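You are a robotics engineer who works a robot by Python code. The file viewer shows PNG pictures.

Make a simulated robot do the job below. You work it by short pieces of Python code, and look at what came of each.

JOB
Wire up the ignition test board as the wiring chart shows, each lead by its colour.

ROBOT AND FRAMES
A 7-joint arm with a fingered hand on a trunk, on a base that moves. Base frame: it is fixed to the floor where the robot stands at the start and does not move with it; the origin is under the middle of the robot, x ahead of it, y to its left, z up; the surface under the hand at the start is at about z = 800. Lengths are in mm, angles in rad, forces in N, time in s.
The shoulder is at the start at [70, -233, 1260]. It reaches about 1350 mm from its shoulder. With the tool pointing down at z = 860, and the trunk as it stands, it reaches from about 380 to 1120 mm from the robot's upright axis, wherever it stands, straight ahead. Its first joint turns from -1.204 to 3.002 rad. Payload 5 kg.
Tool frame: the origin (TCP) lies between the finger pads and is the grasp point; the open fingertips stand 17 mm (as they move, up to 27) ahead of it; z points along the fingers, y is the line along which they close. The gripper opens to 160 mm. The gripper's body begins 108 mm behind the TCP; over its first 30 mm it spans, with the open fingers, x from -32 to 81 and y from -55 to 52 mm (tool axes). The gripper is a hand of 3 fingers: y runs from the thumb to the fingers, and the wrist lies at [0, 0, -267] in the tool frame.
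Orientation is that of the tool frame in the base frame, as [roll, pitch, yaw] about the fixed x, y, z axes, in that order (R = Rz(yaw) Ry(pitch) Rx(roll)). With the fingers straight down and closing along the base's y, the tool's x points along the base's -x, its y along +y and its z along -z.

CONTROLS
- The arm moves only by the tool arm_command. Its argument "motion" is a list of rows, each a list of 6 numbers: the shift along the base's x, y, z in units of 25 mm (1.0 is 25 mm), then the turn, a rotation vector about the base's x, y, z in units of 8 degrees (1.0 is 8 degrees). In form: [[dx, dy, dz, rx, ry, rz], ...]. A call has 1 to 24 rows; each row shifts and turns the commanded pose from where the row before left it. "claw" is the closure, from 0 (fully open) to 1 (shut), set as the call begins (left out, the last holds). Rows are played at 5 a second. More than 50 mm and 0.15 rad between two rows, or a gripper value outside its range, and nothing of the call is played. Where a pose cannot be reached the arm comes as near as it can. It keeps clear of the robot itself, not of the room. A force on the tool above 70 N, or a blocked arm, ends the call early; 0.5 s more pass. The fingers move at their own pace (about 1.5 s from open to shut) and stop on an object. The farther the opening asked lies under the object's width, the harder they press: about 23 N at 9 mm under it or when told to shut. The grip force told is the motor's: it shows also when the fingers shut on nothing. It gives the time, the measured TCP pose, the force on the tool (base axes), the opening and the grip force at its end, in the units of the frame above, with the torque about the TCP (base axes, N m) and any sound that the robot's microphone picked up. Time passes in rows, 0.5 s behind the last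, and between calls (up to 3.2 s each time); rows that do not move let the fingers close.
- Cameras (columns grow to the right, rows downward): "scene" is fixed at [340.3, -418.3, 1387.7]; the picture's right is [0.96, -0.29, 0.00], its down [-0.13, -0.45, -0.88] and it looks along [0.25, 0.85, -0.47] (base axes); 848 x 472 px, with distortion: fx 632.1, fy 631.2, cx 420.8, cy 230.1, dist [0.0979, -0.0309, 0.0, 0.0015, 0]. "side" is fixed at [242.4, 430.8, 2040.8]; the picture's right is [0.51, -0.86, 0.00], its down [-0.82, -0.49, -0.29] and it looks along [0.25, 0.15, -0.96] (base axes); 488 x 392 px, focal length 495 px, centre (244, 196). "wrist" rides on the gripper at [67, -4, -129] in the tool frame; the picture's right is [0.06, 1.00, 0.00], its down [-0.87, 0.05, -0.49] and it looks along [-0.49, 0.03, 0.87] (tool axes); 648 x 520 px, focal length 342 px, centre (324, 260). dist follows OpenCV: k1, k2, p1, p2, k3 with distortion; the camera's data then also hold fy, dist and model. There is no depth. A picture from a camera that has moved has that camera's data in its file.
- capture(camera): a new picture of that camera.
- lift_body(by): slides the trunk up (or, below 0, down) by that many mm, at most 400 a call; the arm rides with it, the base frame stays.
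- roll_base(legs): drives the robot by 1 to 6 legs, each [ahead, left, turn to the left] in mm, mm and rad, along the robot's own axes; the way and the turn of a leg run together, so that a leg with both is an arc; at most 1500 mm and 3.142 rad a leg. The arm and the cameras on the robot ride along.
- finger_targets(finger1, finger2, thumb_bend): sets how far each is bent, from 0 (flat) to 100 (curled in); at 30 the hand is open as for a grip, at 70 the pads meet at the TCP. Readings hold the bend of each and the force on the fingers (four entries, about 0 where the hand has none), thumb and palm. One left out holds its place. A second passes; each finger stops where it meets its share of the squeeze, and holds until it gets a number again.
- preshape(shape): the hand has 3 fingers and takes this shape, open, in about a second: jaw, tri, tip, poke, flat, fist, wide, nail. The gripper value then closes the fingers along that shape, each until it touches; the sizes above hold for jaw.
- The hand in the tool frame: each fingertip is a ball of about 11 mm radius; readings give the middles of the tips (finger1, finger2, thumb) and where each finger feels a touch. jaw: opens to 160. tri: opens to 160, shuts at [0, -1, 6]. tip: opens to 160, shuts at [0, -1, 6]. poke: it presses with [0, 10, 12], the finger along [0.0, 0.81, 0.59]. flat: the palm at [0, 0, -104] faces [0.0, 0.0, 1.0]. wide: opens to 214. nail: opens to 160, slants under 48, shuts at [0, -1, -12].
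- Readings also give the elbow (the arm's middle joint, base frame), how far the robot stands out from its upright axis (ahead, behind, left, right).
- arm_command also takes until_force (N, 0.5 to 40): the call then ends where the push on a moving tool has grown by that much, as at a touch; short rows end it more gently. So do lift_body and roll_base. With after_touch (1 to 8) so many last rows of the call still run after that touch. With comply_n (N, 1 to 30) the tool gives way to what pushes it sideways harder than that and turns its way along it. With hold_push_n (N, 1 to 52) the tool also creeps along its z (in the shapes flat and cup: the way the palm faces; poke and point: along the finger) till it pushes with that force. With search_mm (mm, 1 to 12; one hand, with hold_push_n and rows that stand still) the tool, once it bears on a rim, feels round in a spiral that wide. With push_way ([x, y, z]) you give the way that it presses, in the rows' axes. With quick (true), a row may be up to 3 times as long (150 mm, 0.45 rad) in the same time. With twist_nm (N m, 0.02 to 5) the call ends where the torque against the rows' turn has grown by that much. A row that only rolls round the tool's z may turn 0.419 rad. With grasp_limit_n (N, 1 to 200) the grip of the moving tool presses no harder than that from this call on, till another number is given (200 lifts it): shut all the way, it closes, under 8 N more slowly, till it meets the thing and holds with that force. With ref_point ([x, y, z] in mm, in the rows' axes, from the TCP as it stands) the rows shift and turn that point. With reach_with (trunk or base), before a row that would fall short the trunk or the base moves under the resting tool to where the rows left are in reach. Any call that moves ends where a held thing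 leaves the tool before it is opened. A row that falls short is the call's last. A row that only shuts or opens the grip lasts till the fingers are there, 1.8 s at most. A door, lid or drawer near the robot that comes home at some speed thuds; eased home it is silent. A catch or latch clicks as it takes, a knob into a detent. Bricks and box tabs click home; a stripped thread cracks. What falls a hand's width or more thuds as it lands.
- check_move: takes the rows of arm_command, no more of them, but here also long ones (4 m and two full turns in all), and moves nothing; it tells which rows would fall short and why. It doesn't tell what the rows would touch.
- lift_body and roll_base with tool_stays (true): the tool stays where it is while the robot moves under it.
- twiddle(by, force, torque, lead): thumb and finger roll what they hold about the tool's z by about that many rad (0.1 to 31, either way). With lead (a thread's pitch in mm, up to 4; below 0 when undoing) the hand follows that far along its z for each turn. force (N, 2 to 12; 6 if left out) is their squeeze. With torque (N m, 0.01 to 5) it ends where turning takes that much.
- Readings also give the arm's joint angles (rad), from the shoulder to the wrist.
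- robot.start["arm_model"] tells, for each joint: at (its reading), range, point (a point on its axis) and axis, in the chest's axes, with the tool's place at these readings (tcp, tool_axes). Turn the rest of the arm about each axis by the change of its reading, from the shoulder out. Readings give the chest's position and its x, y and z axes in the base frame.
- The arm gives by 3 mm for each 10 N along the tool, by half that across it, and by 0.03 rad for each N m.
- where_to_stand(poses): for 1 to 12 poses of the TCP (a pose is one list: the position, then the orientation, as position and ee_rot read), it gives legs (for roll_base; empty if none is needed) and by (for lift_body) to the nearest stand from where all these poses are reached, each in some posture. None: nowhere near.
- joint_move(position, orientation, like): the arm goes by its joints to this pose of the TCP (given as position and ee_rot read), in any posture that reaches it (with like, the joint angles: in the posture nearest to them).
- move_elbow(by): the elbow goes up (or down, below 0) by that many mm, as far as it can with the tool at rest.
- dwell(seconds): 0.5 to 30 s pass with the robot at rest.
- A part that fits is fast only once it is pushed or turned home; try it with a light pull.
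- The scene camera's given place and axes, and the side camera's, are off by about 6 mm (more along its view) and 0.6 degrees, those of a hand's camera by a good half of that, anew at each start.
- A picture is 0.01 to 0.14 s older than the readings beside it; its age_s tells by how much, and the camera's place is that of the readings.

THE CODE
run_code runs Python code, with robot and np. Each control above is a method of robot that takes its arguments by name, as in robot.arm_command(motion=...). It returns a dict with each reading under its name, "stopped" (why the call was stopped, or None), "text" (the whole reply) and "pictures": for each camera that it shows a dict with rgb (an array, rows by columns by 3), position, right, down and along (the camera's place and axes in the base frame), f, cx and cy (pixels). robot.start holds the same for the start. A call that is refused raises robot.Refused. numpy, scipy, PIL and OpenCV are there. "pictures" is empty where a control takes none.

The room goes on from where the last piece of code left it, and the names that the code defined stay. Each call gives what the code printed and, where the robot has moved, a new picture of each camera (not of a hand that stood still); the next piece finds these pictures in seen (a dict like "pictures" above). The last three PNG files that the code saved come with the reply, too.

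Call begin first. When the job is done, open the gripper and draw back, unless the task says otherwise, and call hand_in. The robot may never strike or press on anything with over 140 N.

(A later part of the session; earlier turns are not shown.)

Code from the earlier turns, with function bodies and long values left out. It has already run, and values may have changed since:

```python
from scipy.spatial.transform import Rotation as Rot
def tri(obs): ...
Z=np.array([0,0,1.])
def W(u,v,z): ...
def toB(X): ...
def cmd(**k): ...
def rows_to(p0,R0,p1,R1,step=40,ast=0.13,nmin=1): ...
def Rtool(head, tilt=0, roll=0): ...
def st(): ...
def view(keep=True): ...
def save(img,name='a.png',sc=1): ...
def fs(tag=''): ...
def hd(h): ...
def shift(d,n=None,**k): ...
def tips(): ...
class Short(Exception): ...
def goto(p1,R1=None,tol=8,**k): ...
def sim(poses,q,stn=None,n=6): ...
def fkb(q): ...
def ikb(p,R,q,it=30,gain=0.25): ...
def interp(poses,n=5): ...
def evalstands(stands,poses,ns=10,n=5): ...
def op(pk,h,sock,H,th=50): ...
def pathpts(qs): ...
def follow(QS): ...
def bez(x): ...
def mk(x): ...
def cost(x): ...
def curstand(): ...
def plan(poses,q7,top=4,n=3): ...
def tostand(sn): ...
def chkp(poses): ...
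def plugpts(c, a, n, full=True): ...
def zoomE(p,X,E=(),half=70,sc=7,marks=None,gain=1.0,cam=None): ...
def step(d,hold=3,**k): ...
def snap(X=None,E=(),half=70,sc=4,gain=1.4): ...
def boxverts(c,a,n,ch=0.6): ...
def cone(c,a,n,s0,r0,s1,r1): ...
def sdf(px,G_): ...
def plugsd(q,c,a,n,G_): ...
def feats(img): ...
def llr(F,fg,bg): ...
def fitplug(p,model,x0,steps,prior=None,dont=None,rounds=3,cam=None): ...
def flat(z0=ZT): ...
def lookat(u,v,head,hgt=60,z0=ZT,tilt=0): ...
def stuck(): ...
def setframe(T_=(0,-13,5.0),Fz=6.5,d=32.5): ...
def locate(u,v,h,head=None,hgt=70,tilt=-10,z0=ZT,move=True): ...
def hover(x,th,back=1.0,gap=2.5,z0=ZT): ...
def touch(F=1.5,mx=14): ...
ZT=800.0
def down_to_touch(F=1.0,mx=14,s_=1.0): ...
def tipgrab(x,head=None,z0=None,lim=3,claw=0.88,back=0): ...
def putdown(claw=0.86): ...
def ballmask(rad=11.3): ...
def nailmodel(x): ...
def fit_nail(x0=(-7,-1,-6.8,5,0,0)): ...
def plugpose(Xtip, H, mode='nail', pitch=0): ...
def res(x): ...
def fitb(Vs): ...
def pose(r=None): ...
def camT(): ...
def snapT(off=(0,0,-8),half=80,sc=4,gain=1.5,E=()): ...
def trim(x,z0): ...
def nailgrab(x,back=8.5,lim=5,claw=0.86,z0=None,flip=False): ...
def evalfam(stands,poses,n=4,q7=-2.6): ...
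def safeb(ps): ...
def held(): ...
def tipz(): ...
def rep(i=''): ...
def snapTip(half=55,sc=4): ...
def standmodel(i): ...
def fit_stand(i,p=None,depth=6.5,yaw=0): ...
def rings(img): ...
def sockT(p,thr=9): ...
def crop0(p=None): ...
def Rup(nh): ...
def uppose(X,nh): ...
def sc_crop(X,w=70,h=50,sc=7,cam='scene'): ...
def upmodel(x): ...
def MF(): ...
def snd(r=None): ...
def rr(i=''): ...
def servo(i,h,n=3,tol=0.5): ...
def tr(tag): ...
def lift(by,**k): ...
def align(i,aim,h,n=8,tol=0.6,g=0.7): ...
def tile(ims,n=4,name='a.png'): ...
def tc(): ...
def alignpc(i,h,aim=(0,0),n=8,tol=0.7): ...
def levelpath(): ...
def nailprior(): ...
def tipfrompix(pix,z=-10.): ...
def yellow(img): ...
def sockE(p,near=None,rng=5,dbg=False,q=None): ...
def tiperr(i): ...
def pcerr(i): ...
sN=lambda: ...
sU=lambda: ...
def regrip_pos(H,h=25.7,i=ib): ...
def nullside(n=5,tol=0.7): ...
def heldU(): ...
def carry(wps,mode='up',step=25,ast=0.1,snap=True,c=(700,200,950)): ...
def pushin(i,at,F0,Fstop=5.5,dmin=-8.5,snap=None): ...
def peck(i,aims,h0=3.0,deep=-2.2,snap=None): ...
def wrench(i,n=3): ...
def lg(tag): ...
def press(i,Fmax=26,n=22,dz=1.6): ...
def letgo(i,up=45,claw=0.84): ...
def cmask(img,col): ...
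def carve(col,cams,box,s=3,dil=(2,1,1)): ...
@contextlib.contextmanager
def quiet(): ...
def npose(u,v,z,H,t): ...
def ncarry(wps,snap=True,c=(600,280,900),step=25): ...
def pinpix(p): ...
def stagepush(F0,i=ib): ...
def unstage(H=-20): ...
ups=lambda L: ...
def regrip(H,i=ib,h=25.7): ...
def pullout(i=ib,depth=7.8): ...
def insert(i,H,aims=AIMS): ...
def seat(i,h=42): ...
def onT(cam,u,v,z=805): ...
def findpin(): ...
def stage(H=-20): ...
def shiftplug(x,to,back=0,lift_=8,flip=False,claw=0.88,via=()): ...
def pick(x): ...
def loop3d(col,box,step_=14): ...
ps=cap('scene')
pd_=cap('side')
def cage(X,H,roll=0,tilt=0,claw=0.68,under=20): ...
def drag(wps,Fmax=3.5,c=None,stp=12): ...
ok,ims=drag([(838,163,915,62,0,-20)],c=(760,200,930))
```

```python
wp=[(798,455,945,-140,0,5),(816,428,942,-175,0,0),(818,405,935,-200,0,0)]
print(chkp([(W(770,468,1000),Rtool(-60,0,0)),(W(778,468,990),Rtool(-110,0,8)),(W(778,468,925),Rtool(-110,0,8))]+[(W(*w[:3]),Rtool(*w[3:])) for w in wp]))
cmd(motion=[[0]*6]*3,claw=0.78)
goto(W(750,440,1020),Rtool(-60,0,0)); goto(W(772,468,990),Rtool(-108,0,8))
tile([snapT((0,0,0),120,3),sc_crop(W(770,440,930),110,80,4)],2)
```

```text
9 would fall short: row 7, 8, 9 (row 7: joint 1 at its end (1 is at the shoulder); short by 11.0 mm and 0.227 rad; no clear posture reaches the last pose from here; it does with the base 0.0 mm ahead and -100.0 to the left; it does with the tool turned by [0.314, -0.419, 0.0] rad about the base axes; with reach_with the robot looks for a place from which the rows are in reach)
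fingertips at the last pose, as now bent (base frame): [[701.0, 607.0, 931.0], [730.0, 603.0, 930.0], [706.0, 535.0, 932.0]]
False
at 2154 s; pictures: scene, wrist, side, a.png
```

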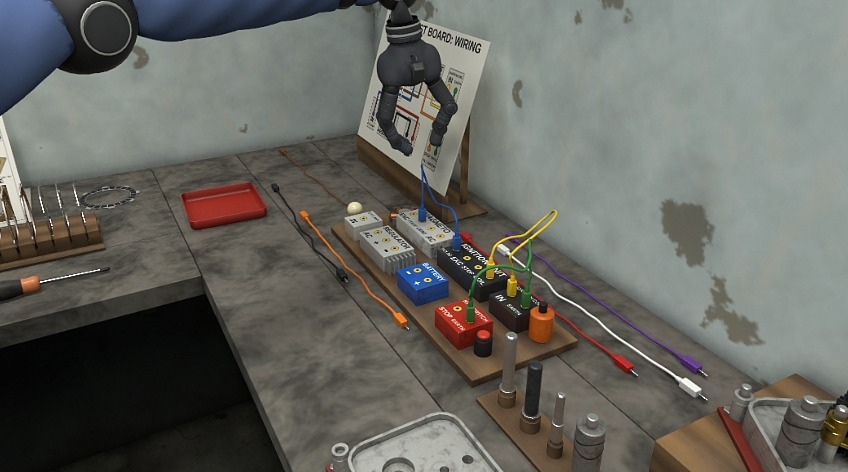

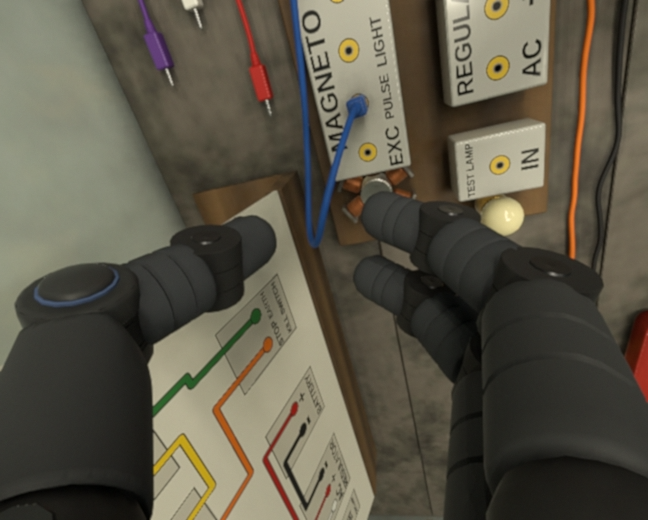

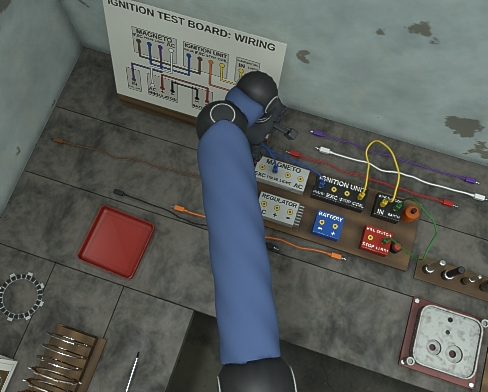

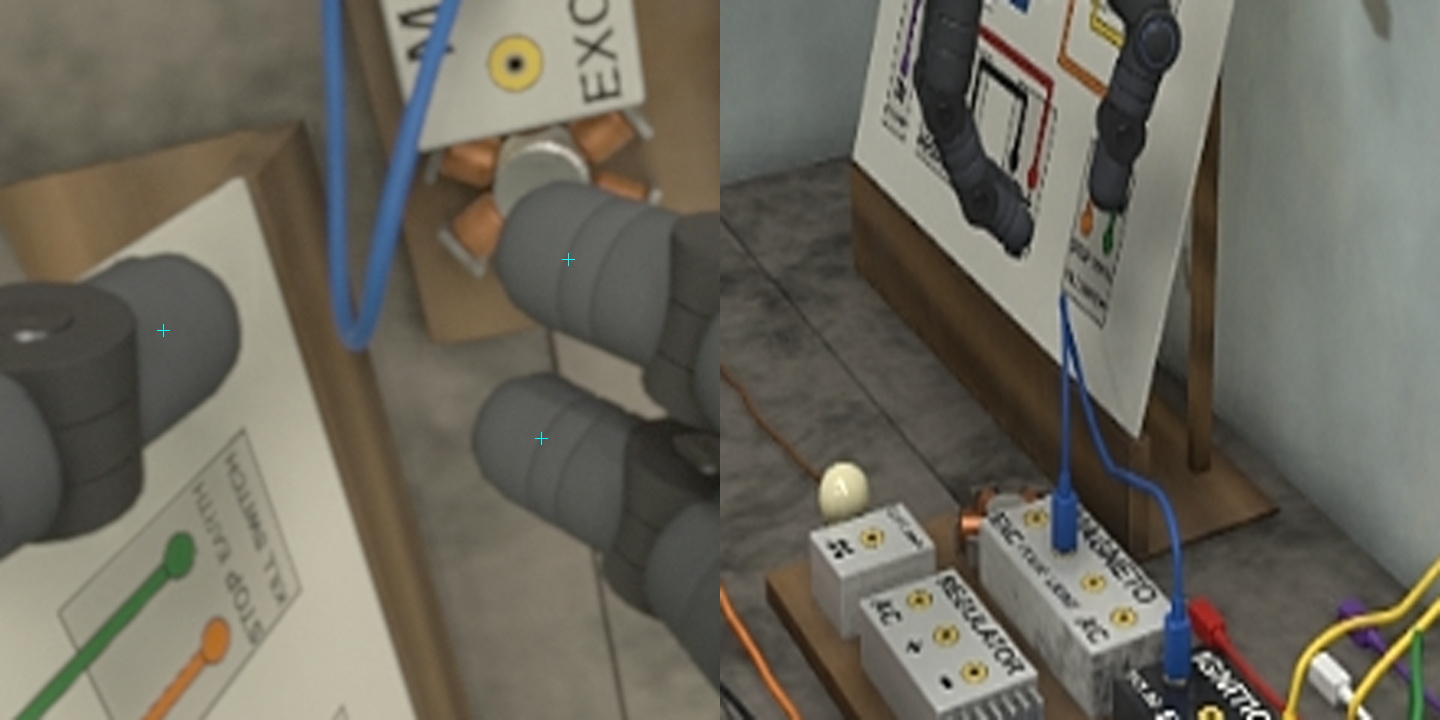

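```python
def RL(H,lu=0,lv=0):
    d=W(np.radians(lu),np.radians(lv),0)
    return Rot.from_rotvec(np.cross(-Z,d)).as_matrix()@Rtool(H,0)
def drag(wps,Fmax=3.0,c=None,stp=12):
    P=[(W(*w[:3]),RL(*w[3:])) for w in wps]; assert chkp(P); ims=[]
    for (p_,R_),w in zip(P,wps):
        rows=rows_to(*pose(),p_,R_,stp,0.1);mx=0
        for r_ in rows:
            r=cmd(motion=[r_,[0]*6,[0]*6]);F=MF();mx=max(mx,np.linalg.norm(F))
            if snd(): print(snd())
            if np.linalg.norm(F)>Fmax or r['stopped']:
                print('halt at',toB(pose()[0]).round(),F.round(1),r['stopped']); ims.append(sc_crop(W(*(c or w[:3])),130,100,3)); return False,ims
        print(w,'Fmax %.1f'%mx,MF().round(1)); ims.append(sc_crop(W(*(c or w[:3])),130,100,3))
    return True,ims
wp=[(802,458,935,-135,18,5),(822,430,932,-165,22,5),(824,405,925,-185,22,5)]
okk=chkp([(W(783,474,922),RL(-108,12,4))]+[(W(*w[:3]),RL(*w[3:])) for w in wp]); print(okk)
if okk:
    goto(W(772,470,965),RL(-108,12,4),step=15); goto(W(783,474,922),RL(-108,12,4),step=12); ims=[snapT((0,0,0),120,3)]; print(MF())
    cmd(motion=[[0]*6]*7,claw=0.98,grasp_limit_n=4); fs(); ims.append(snapT((0,0,0),120,3))
    ok,im2=drag(wp,c=(790,400,930)); tile(ims+im2,3)
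```

```text
True
[ 0.88 -0.19 -0.9 ]
 [69.0, 70.0, 69.0] [[15.2, 12.4, 5.9], [-15.6, 11.8, 6.2], [0.5, -13.2, 5.8]] [0.0, 0.1, 0.0, 0.1, 0.1, 0.0] 4.2 0.1
(802, 458, 935, -135, 18, 5) Fmax 0.7 [ 0.1  0.4 -0.3]
(822, 430, 932, -165, 22, 5) Fmax 0.6 [ 0.2  0.  -0. ]
(824, 405, 925, -185, 22, 5) Fmax 0.6 [ 0.3 -0.5 -0.2]
at 2173 s; pictures: scene, wrist, side, a.png
```

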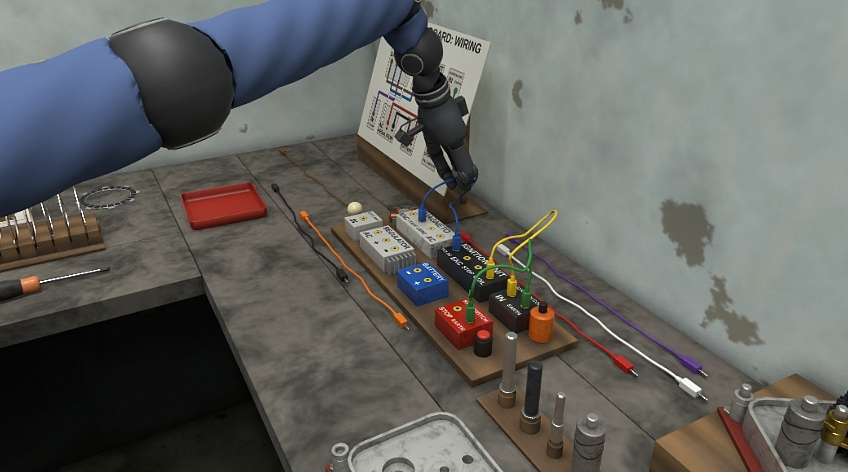

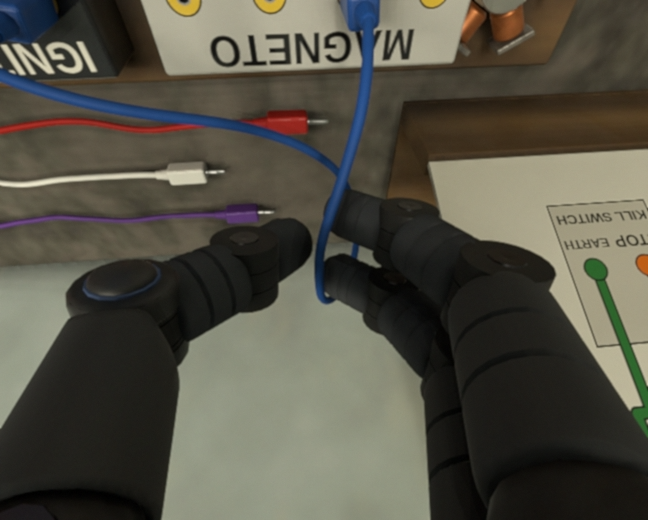

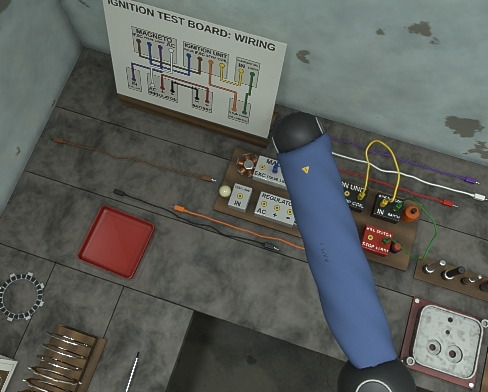

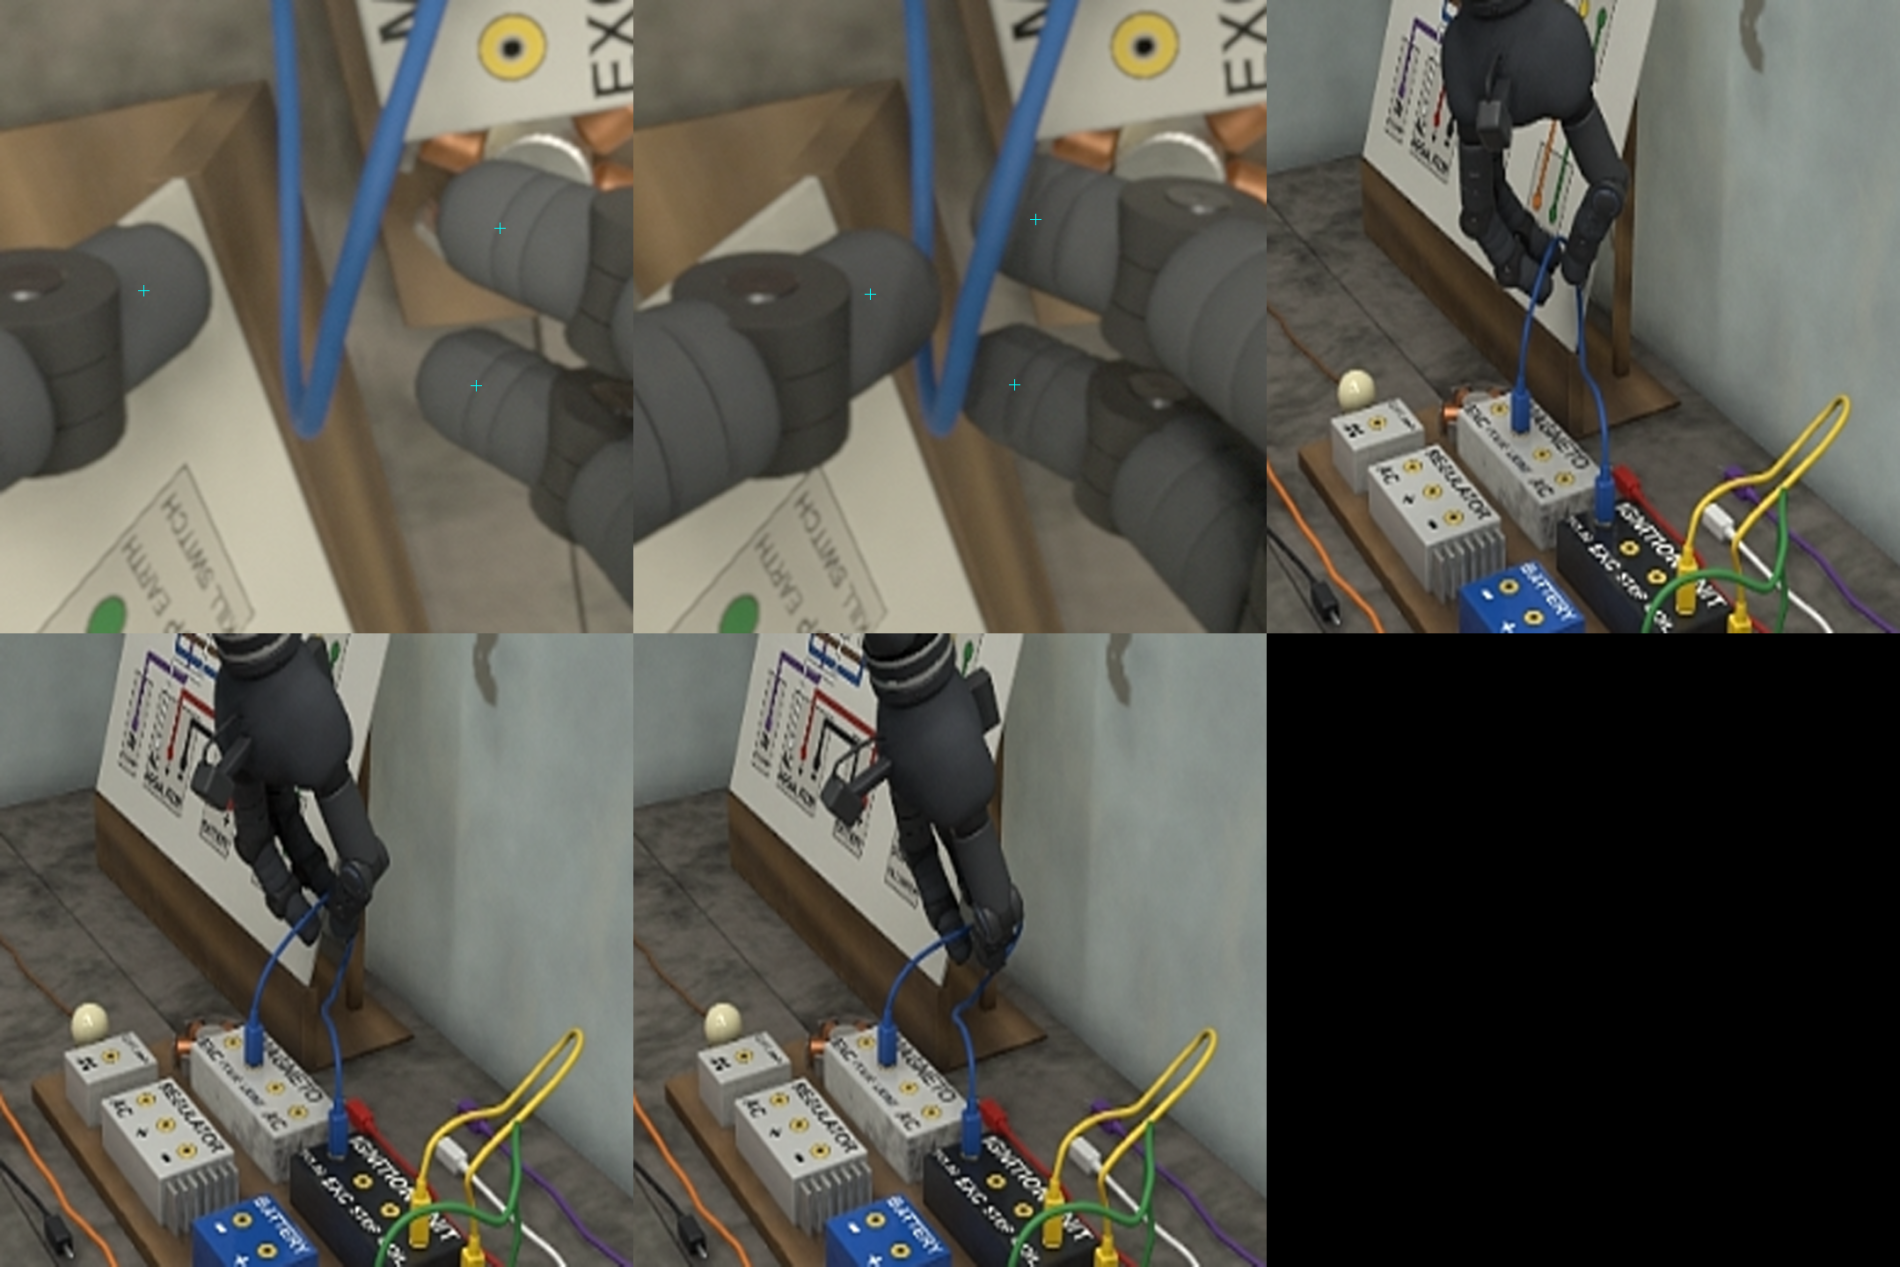

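```python
ok,ims=drag([(826,378,925,-195,22,5),(824,395,925,-190,22,5)],c=(790,400,930))
cmd(motion=[[0]*6]*5,claw=0.72); ims.append(snapT((0,0,0),120,3))
ok,im2=drag([(805,395,985,-190,22,5)],c=(790,400,930),stp=15)
goto(W(760,390,1030),RL(-120,12,0)); goto(W(720,380,1060),Rtool(-20,5))
tile(ims+im2,4); save(view(False)['rgb'],'b.png',2); st()
```

```text
(826, 378, 925, -195, 22, 5) Fmax 0.5 [-0.4 -0.1 -0. ]
(824, 395, 925, -190, 22, 5) Fmax 0.7 [ 0.1  0.7 -0.3]
(805, 395, 985, -190, 22, 5) Fmax 0.7 [-0.5 -0.4 -0.3]
tcpB [ 720.05  378.72 1061.1 ] zB [0.08, -0.03, -1.0] xB [0.94, -0.34, 0.08] F [0.3, 0.3, 0.0] w 45.0 g 0.0 q [-0.386, 2.318, -0.92, 0.932, -0.501, 1.21, -1.34] elb [ 206.55  238.98 1429.2 ] None
at 2190 s; pictures: scene, wrist, side, a.png, b.png
```

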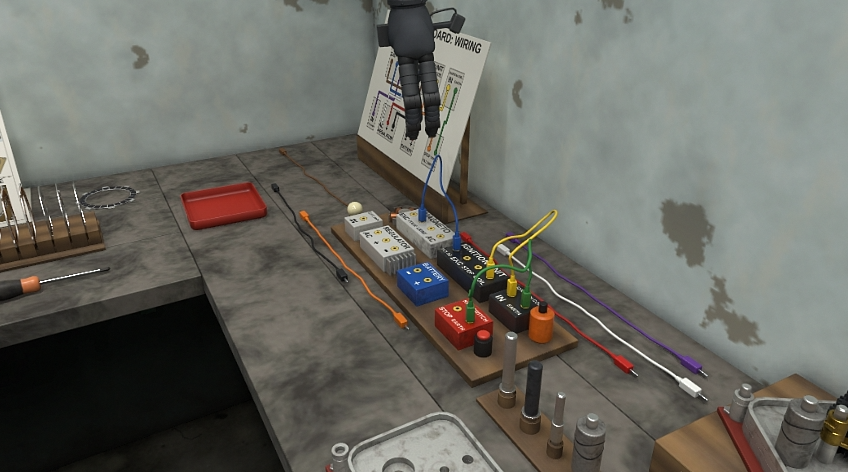

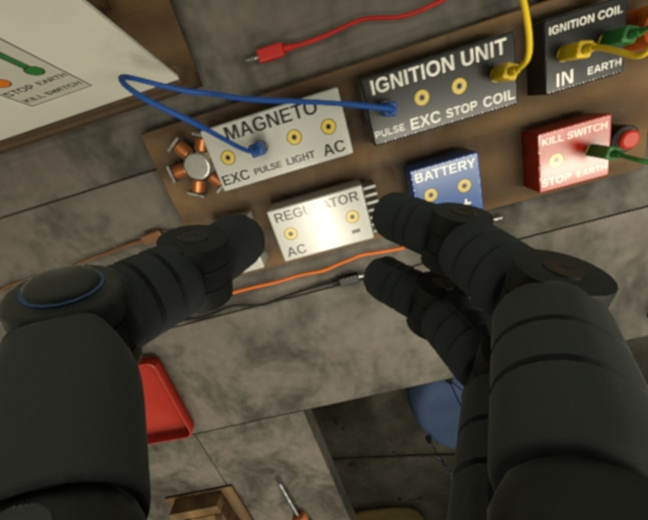

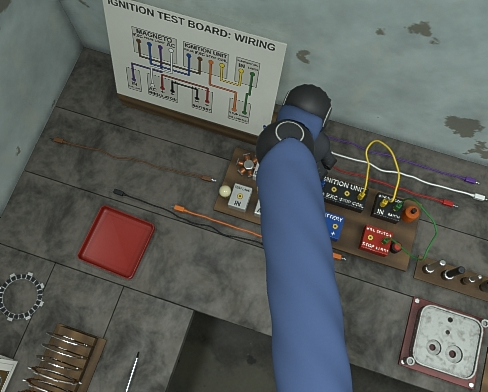

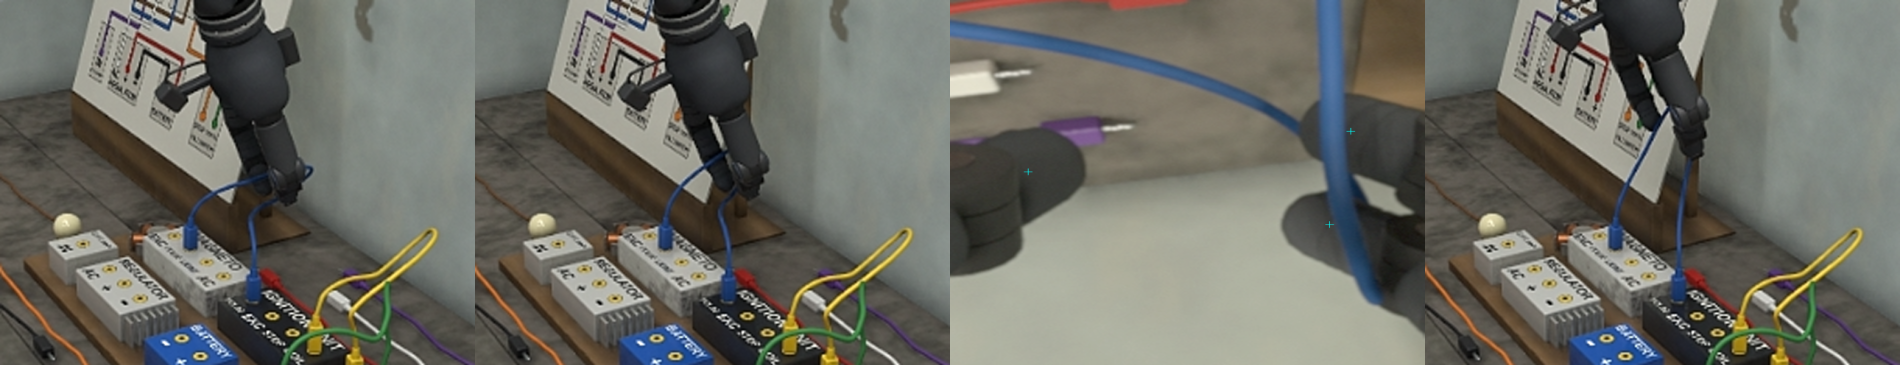

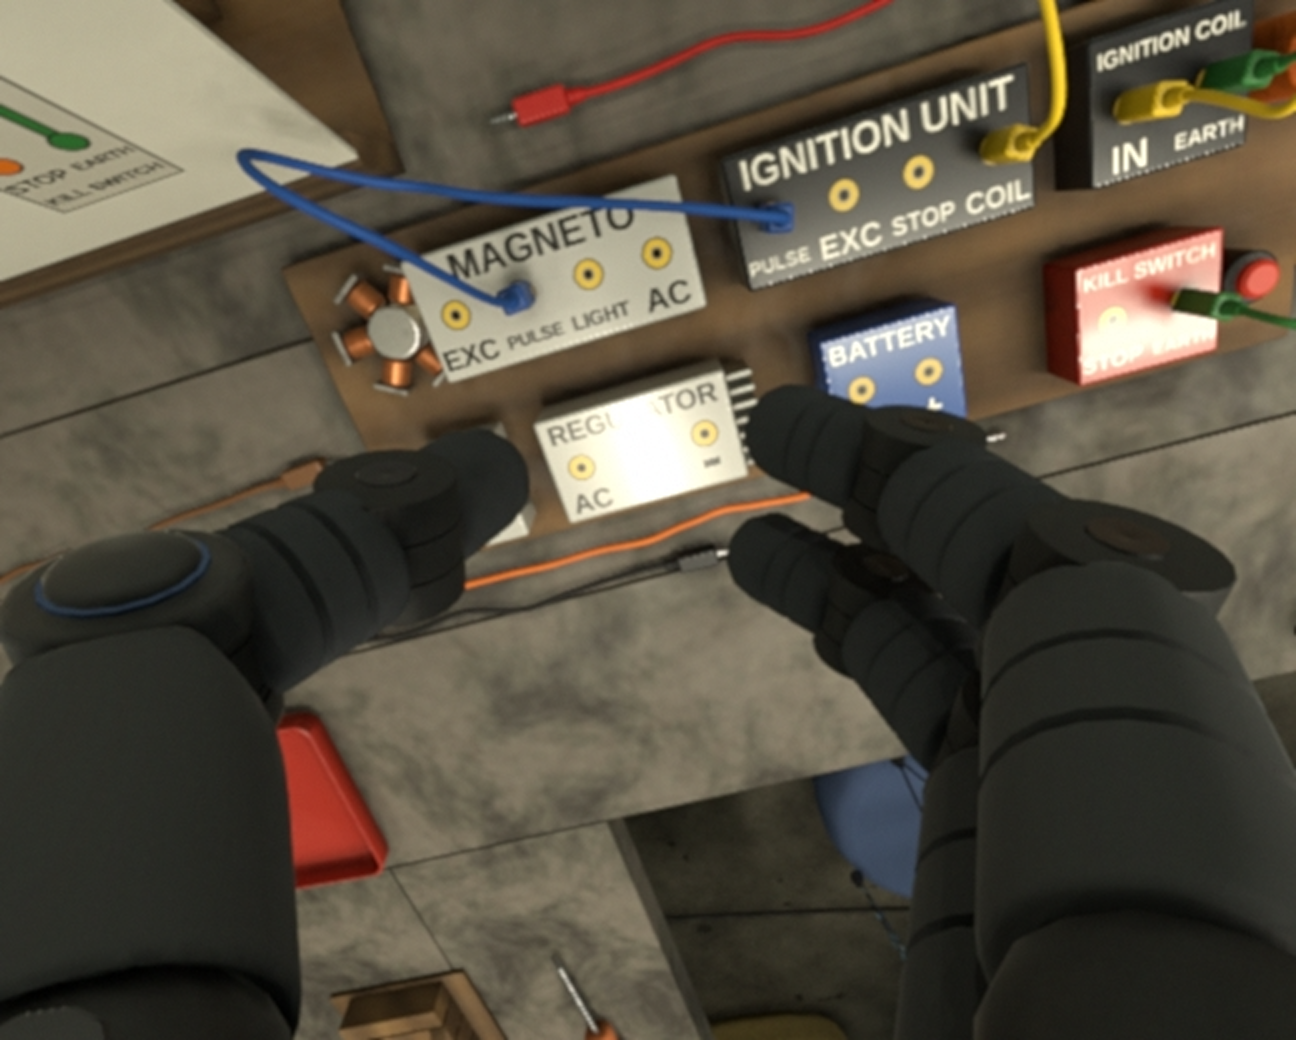

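```python
P=[lookat(693,595,63,70,ZT,-10),(W(693,603,880),Rtool(88,0)),(W(693,603,805),Rtool(88,0)),(W(680,700,1100),Rtool(70,0)),(W(650,760,1240),Rtool(60,0)),(W(450,480,1260),Rtool(40,0)),(W(470,280,960),Rtool(20,0))]
print(chkp([(W(660,560,1020),Rtool(20,0))]+P))
print(plan(P,-2.6))
```

```text
10 would fall short: row 7, 8, 9, 10 (row 7: joint 1 at its end (1 is at the shoulder); short by 110.0 mm and 0.105 rad; another posture of the arm reaches the last pose; with reach_with the robot looks for a place from which the rows are in reach)
fingertips at the last pose, as now bent (base frame): [[430.0, 355.0, 953.0], [404.0, 339.0, 953.0], [381.0, 404.0, 954.0]]
False
now -1.00; [([-240, 170, 90, 1380], 0.17), ([-340, 170, 90, 1380], 0.11), ([-240, 70, 100, 1380], 0.13), ([-240, 70, 90, 1380], 0.11)]
((-240, 170, 90, 1380), np.float64(-1.0), np.float64(0.16698254947298574), array([[-0.59,  2.03, -0.49,  1.49, -0.61,  0.56, -2.52],
       [-0.59,  2.05, -0.53,  1.51, -0.51,  0.52, -2.61],
       [-0.61,  2.09, -0.58,  1.53, -0.38,  0.49, -2.69],
       [-0.65,  2.13, -0.63,  1.54, -0.22,  0.46, -2.75],
       [-0.73,  2.12, -0.59,  1.52, -0.18,  0.45, -2.73],
       [-0.79,  2.1 , -0.55,  1.5 , -0.17,  0.43, -2.73],
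       [-0.85,  2.07, -0.49,  1.47, -0.17,  0.42, -2.73],
       [-0.65,  2.16, -0.58,  1.53, -0.25,  0.5 , -2.63],
       [-0.51,  2.23, -0.6 ,  1.54, -0.36,  0.6 , -2.55],
       [-0.41,  2.3 , -0.57,  1.51, -0.5 ,  0.71, -2.48],
       [-0.38,  2.32, -0.51,  1.49, -0.6 ,  0.75, -2.46],
       [-0.36,  2.34, -0.46,  1.46, -0.69,  0.8 , -2.44],
       [-0.36,  2.37, -0.41,  1.42, -0.78,  0.85, -2.41],
       [-0.04,  2.34, -0.47,  1.72, -0.94,  0.69, -2.3 ],
       [ 0.25,  2.34, -0.57,  1.98, -1.05,  0.59, -2.14],
       [ 0.52,  2.4 , -0.67,  2.22, -1.13,  0.55, -1.98],
       [ 0.65,  2.37, -0.96,  2.31, -1.06,  0.36, -1.91],
       [ 0.71,  2.35, -1.27,  2.34, -0.91,  0.16, -1.9 ],
       [ 0.71,  2.31, -1.58,  2.31, -0.7 , -0.01, -1.92]]))
at 2190 s; pictures: scene, wrist, side
```

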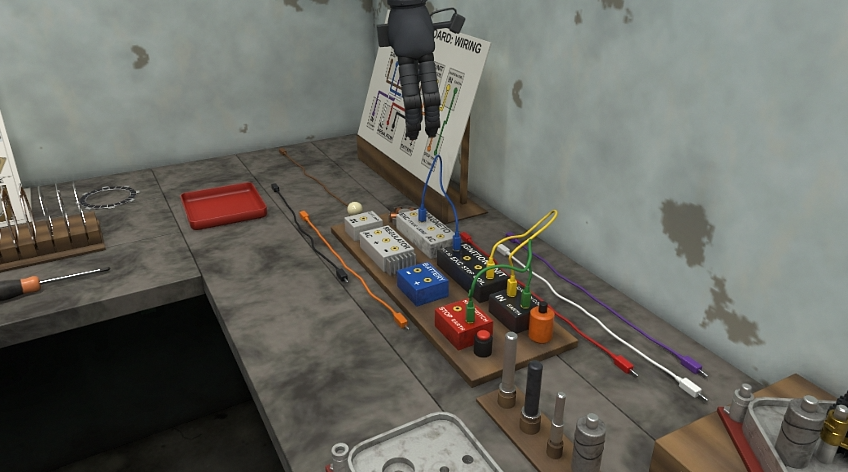

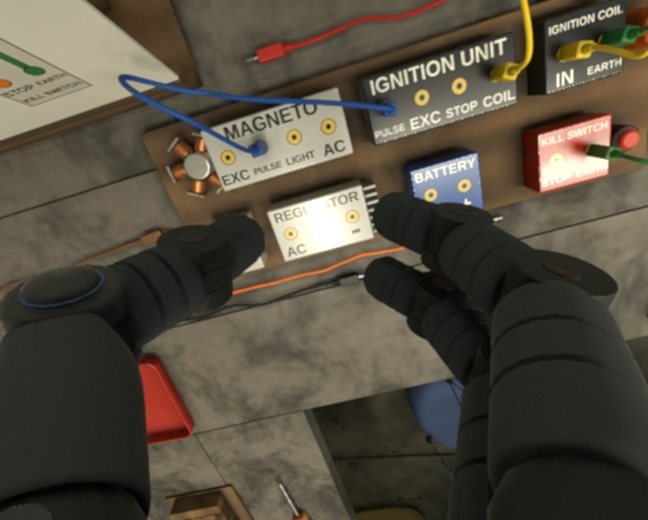

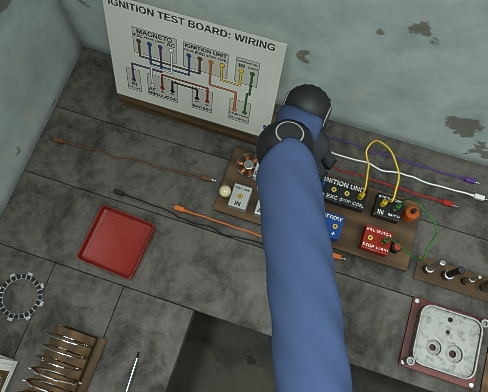

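```python
goto(W(660,560,1020),Rtool(20,0)); cmd(motion=[[0]*6]*3,claw=0.5)
x,im=locate(693,595,270,hgt=60); save(im,'a.png')
P=[(W(693,603,880),Rtool(88,0)),(W(693,603,805),Rtool(88,0)),(W(690,620,950),RL(85,10,0)),(W(670,680,1100),RL(75,30,10)),(W(650,720,1240),RL(65,50,15)),(W(450,480,1260),RL(60,45,10)),(W(450,440,1180),RL(60,30,5)),(W(470,280,960),Rtool(20,0))]
print(chkp(P)); st()
```

```text
plug [692.36 594.47 272.42] 1.0 0.01
True
tcpB [676.02 568.25 874.2 ] zB [-0.08, -0.16, -0.98] xB [0.45, 0.88, -0.18] F [-0.2, 0.0, -0.1] w 78.9 g 0.1 q [-0.998, 2.232, -0.62, 0.62, 0.243, 1.424, -1.977] elb [ 240.16  373.41 1255.3 ] None
at 2195 s; pictures: scene, wrist, side, a.png
```

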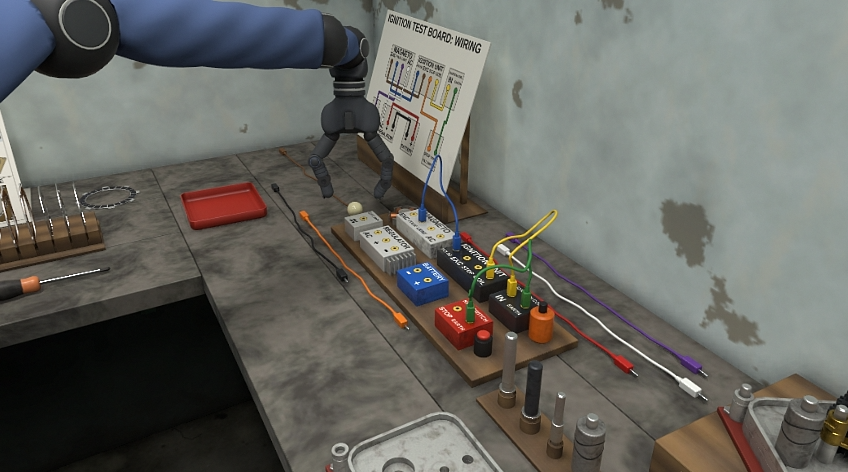

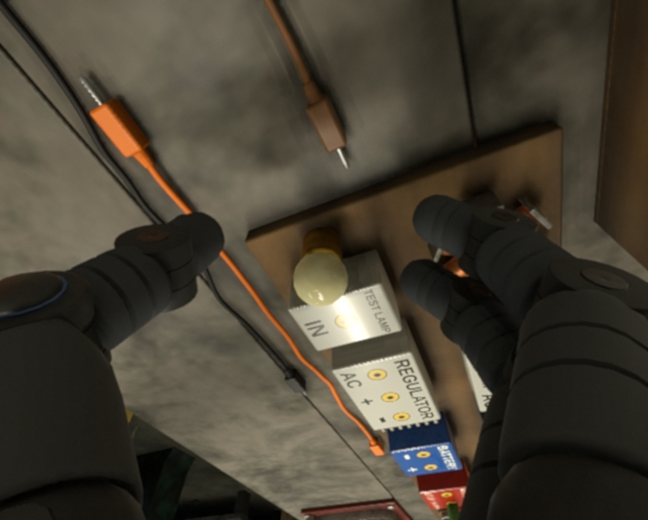

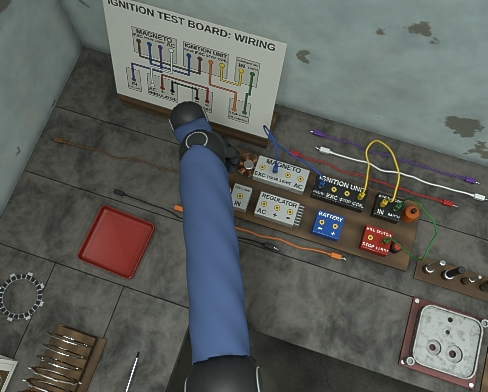

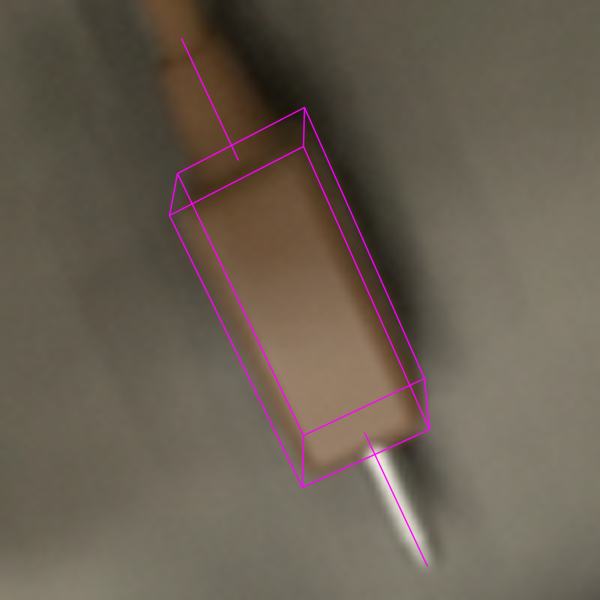

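```python
shift([0,0,25]); goto(W(690,605,900),Rtool(92,0))
ims=pick(x); tile(ims,2); st()
```

```text
in hand [-8.21 -1.26 -6.94] [-34.6   -3.67  -7.24]
 [74.0, 73.0, 59.0] [[15.5, 11.9, -11.5], [-15.9, 12.6, -10.5], [-0.1, -15.4, -12.7]] [1.8, 3.1, 0.0, 0.0, 5.6, 0.0] 5.7 5.5
tcpB [692.41 600.7  820.1 ] zB [-0.0, -0.0, -1.0] xB [-0.03, 1.0, 0.0] F [0.6, -0.6, 0.1] w 5.7 g 5.5 q [-1.035, 2.206, -0.613, 0.651, 0.436, 1.19, -2.314] elb [ 248.26  366.42 1236.2 ] None
at 2217 s; pictures: scene, wrist, side, a.png
```

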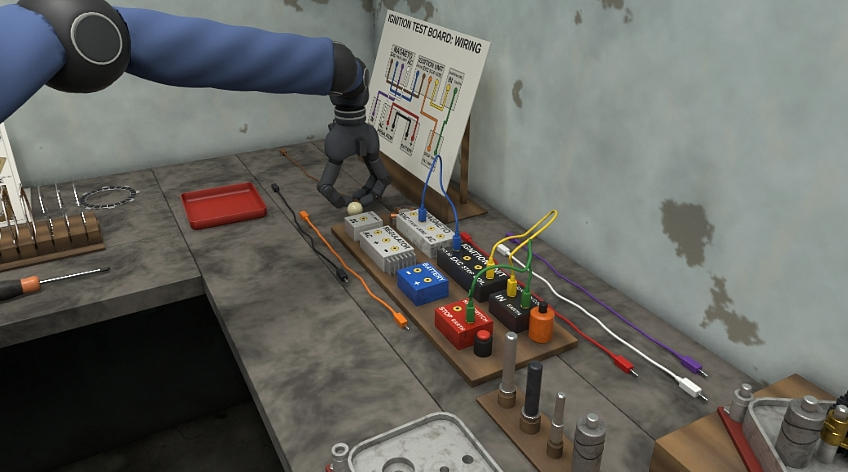

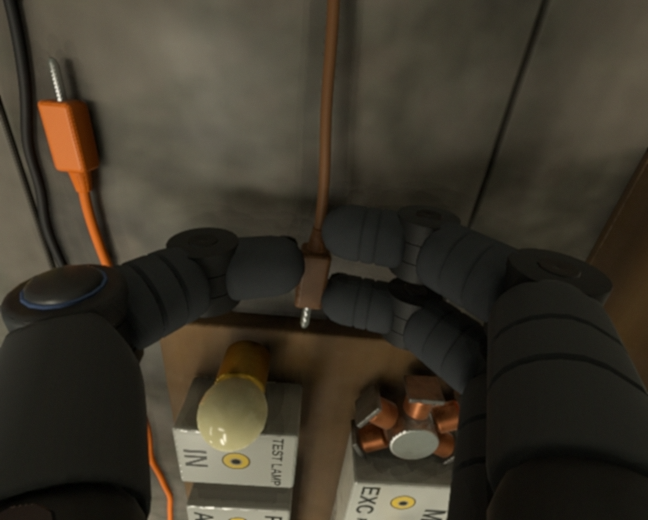

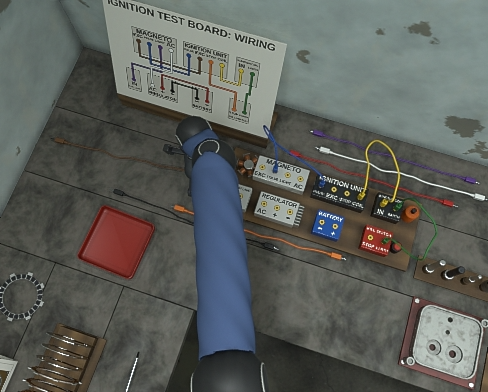

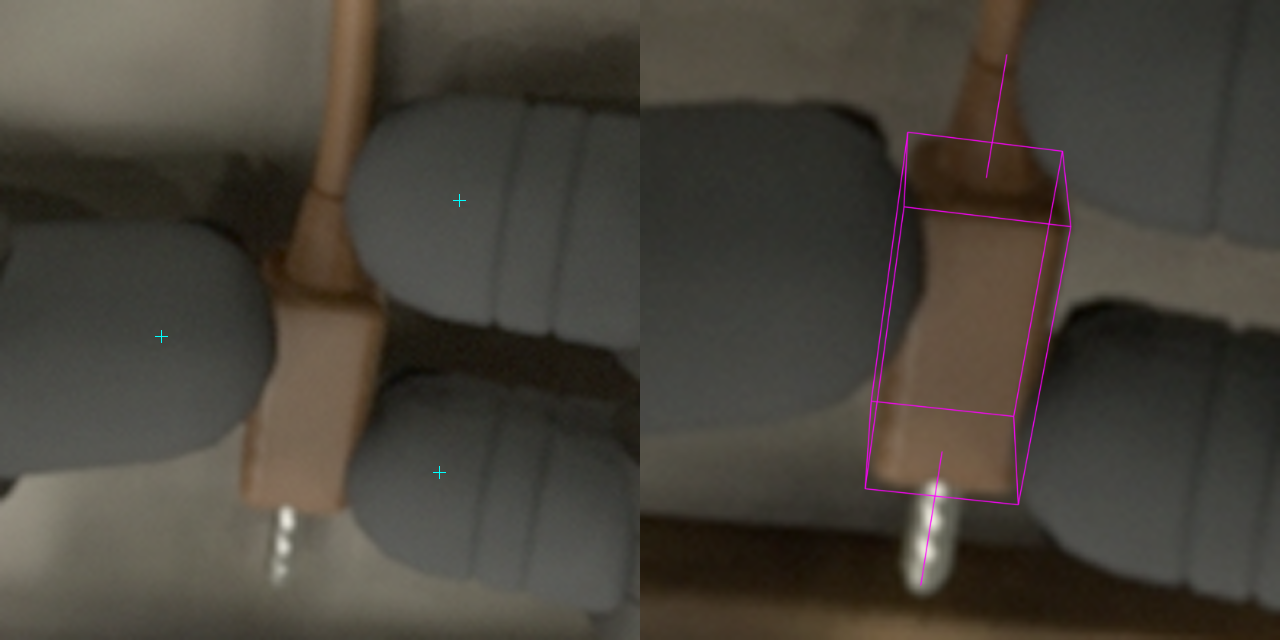

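```python
def hcarry(wps,c,step=25,w=200,h=160):
    P=[(W(*w_[:3]),RL(*w_[3:])) for w_ in wps]; assert chkp(P); ims=[]
    for p_,R_ in P:
        with quiet(): goto(p_,R_,step=step,ast=0.1)
        assert held(),'lost'
        print(toB(pose()[0]).round(),MF().round(1),snd()); ims.append(sc_crop(W(*c),w,h,2))
    return ims
ims=hcarry([(690,615,950,88,8,0),(675,670,1100,80,30,0),(655,700,1240,75,50,0)],(650,700,1000),step=20)
tile(ims+[sN()],2)
```

```text
[691. 615. 952.] [0.5 0.4 0.2] []
[ 675.  672. 1099.] [-0.4 -0.6  0.7] []
[ 656.  699. 1239.] [ 0.2  0.2 -0.6] []
at 2225 s; pictures: scene, wrist, side, a.png
```

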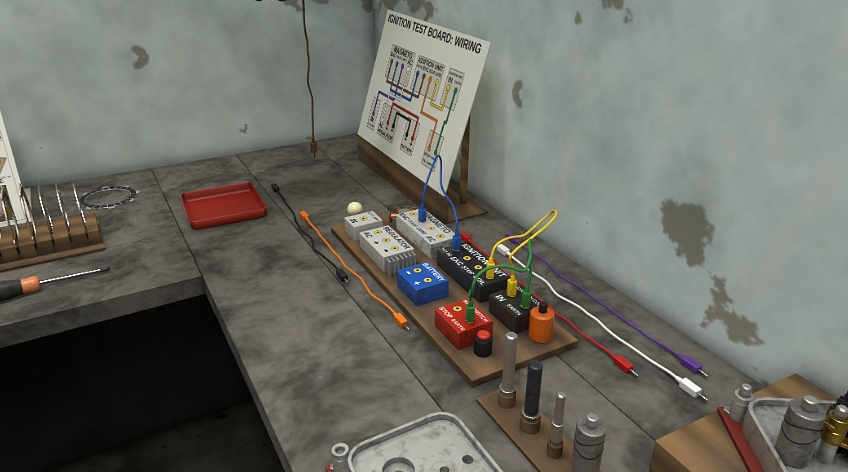

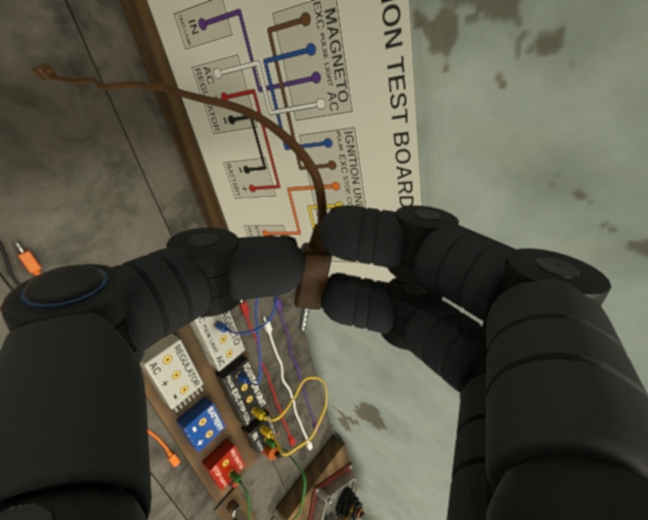

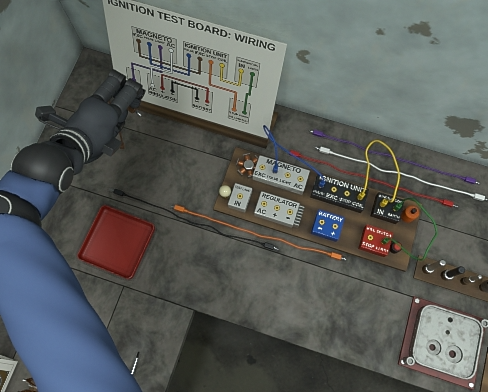

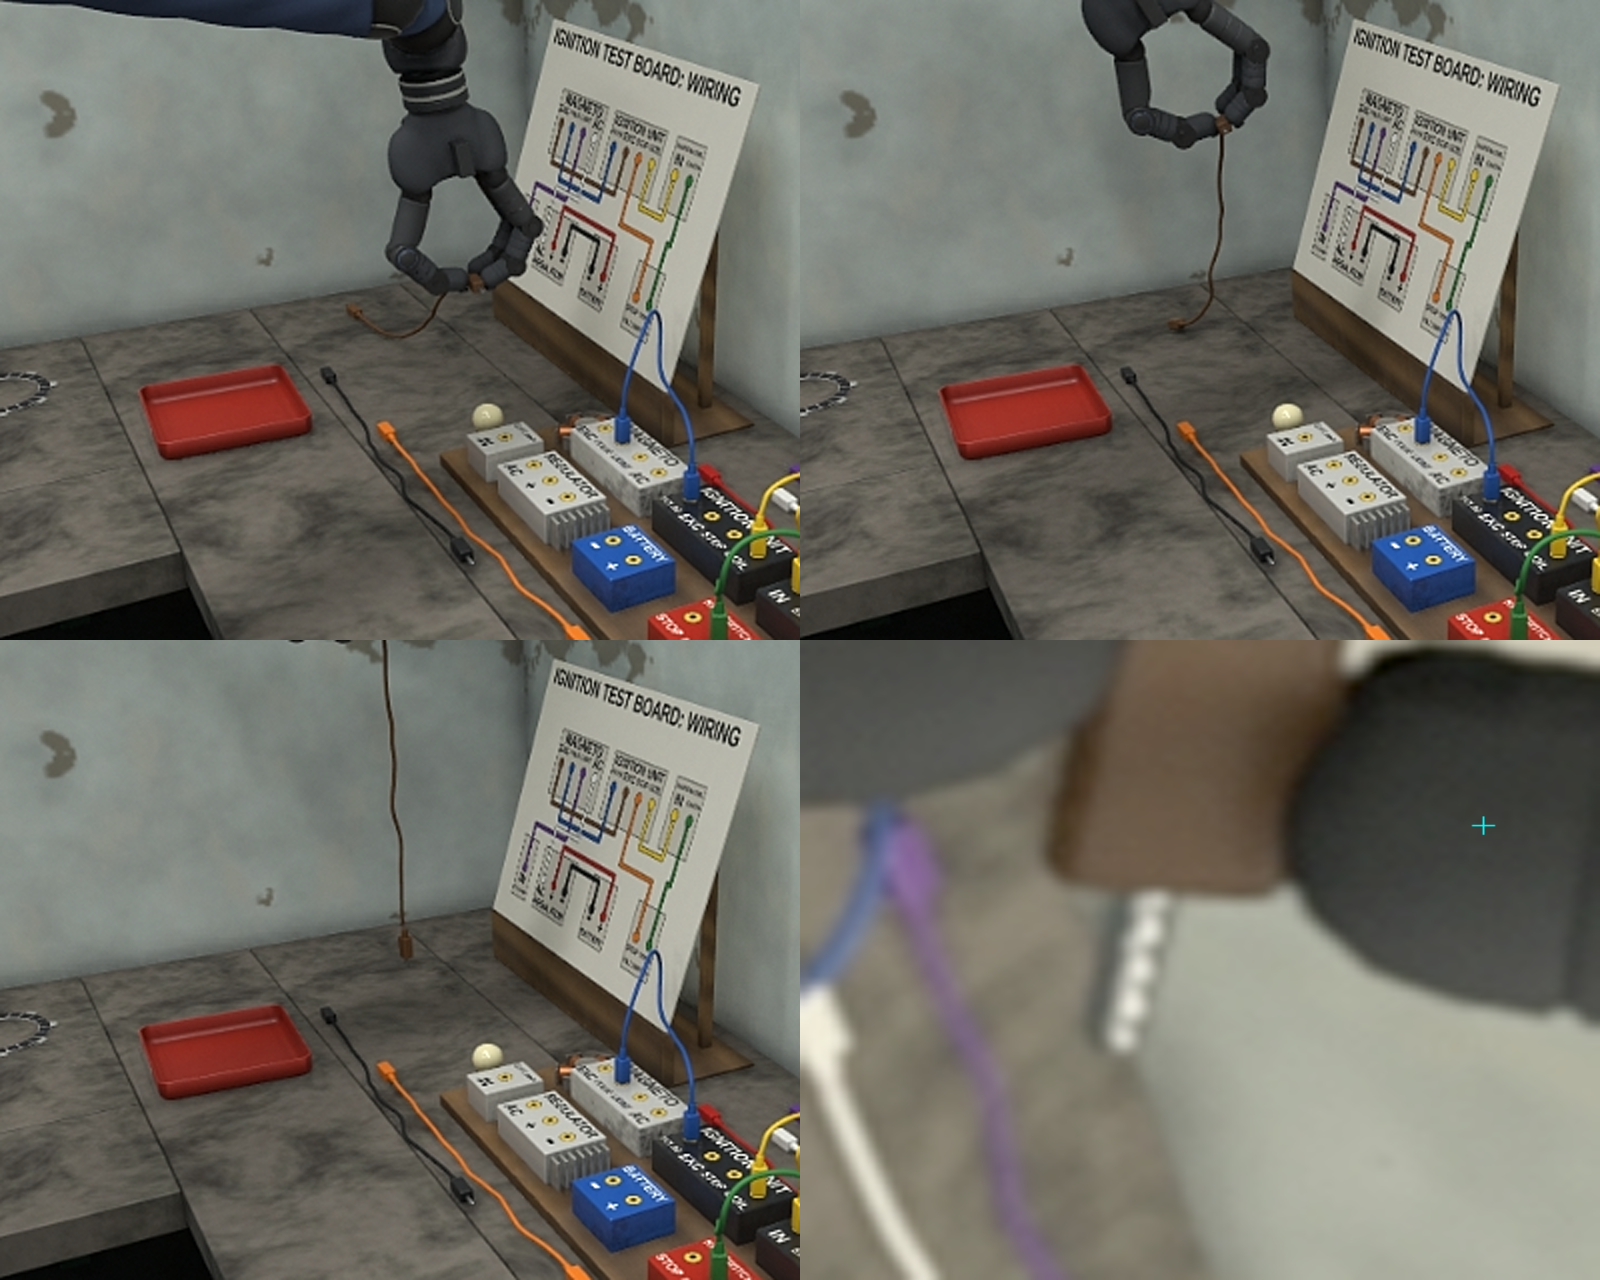

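```python
ims=hcarry([(560,600,1245,75,48,0),(450,450,1245,75,45,0),(450,420,1180,72,35,0),(455,330,1080,60,18,0),(470,250,1000,30,5,0)],(550,450,920),step=16,w=170,h=140)
tile(ims,3)
```

```text
[ 558.  600. 1246.] [ 1.5  0.2 -0.1] []
[ 450.  451. 1243.] [ 0.4 -0.4 -1.1] []
[ 451.  419. 1181.] [-0.1 -0.3 -0.3] []
[ 456.  329. 1078.] [-0.5  0.1 -0.6] []
[ 468.  250. 1002.] [-0.  -0.1 -0.6] []
at 2241 s; pictures: scene, wrist, side, a.png
```

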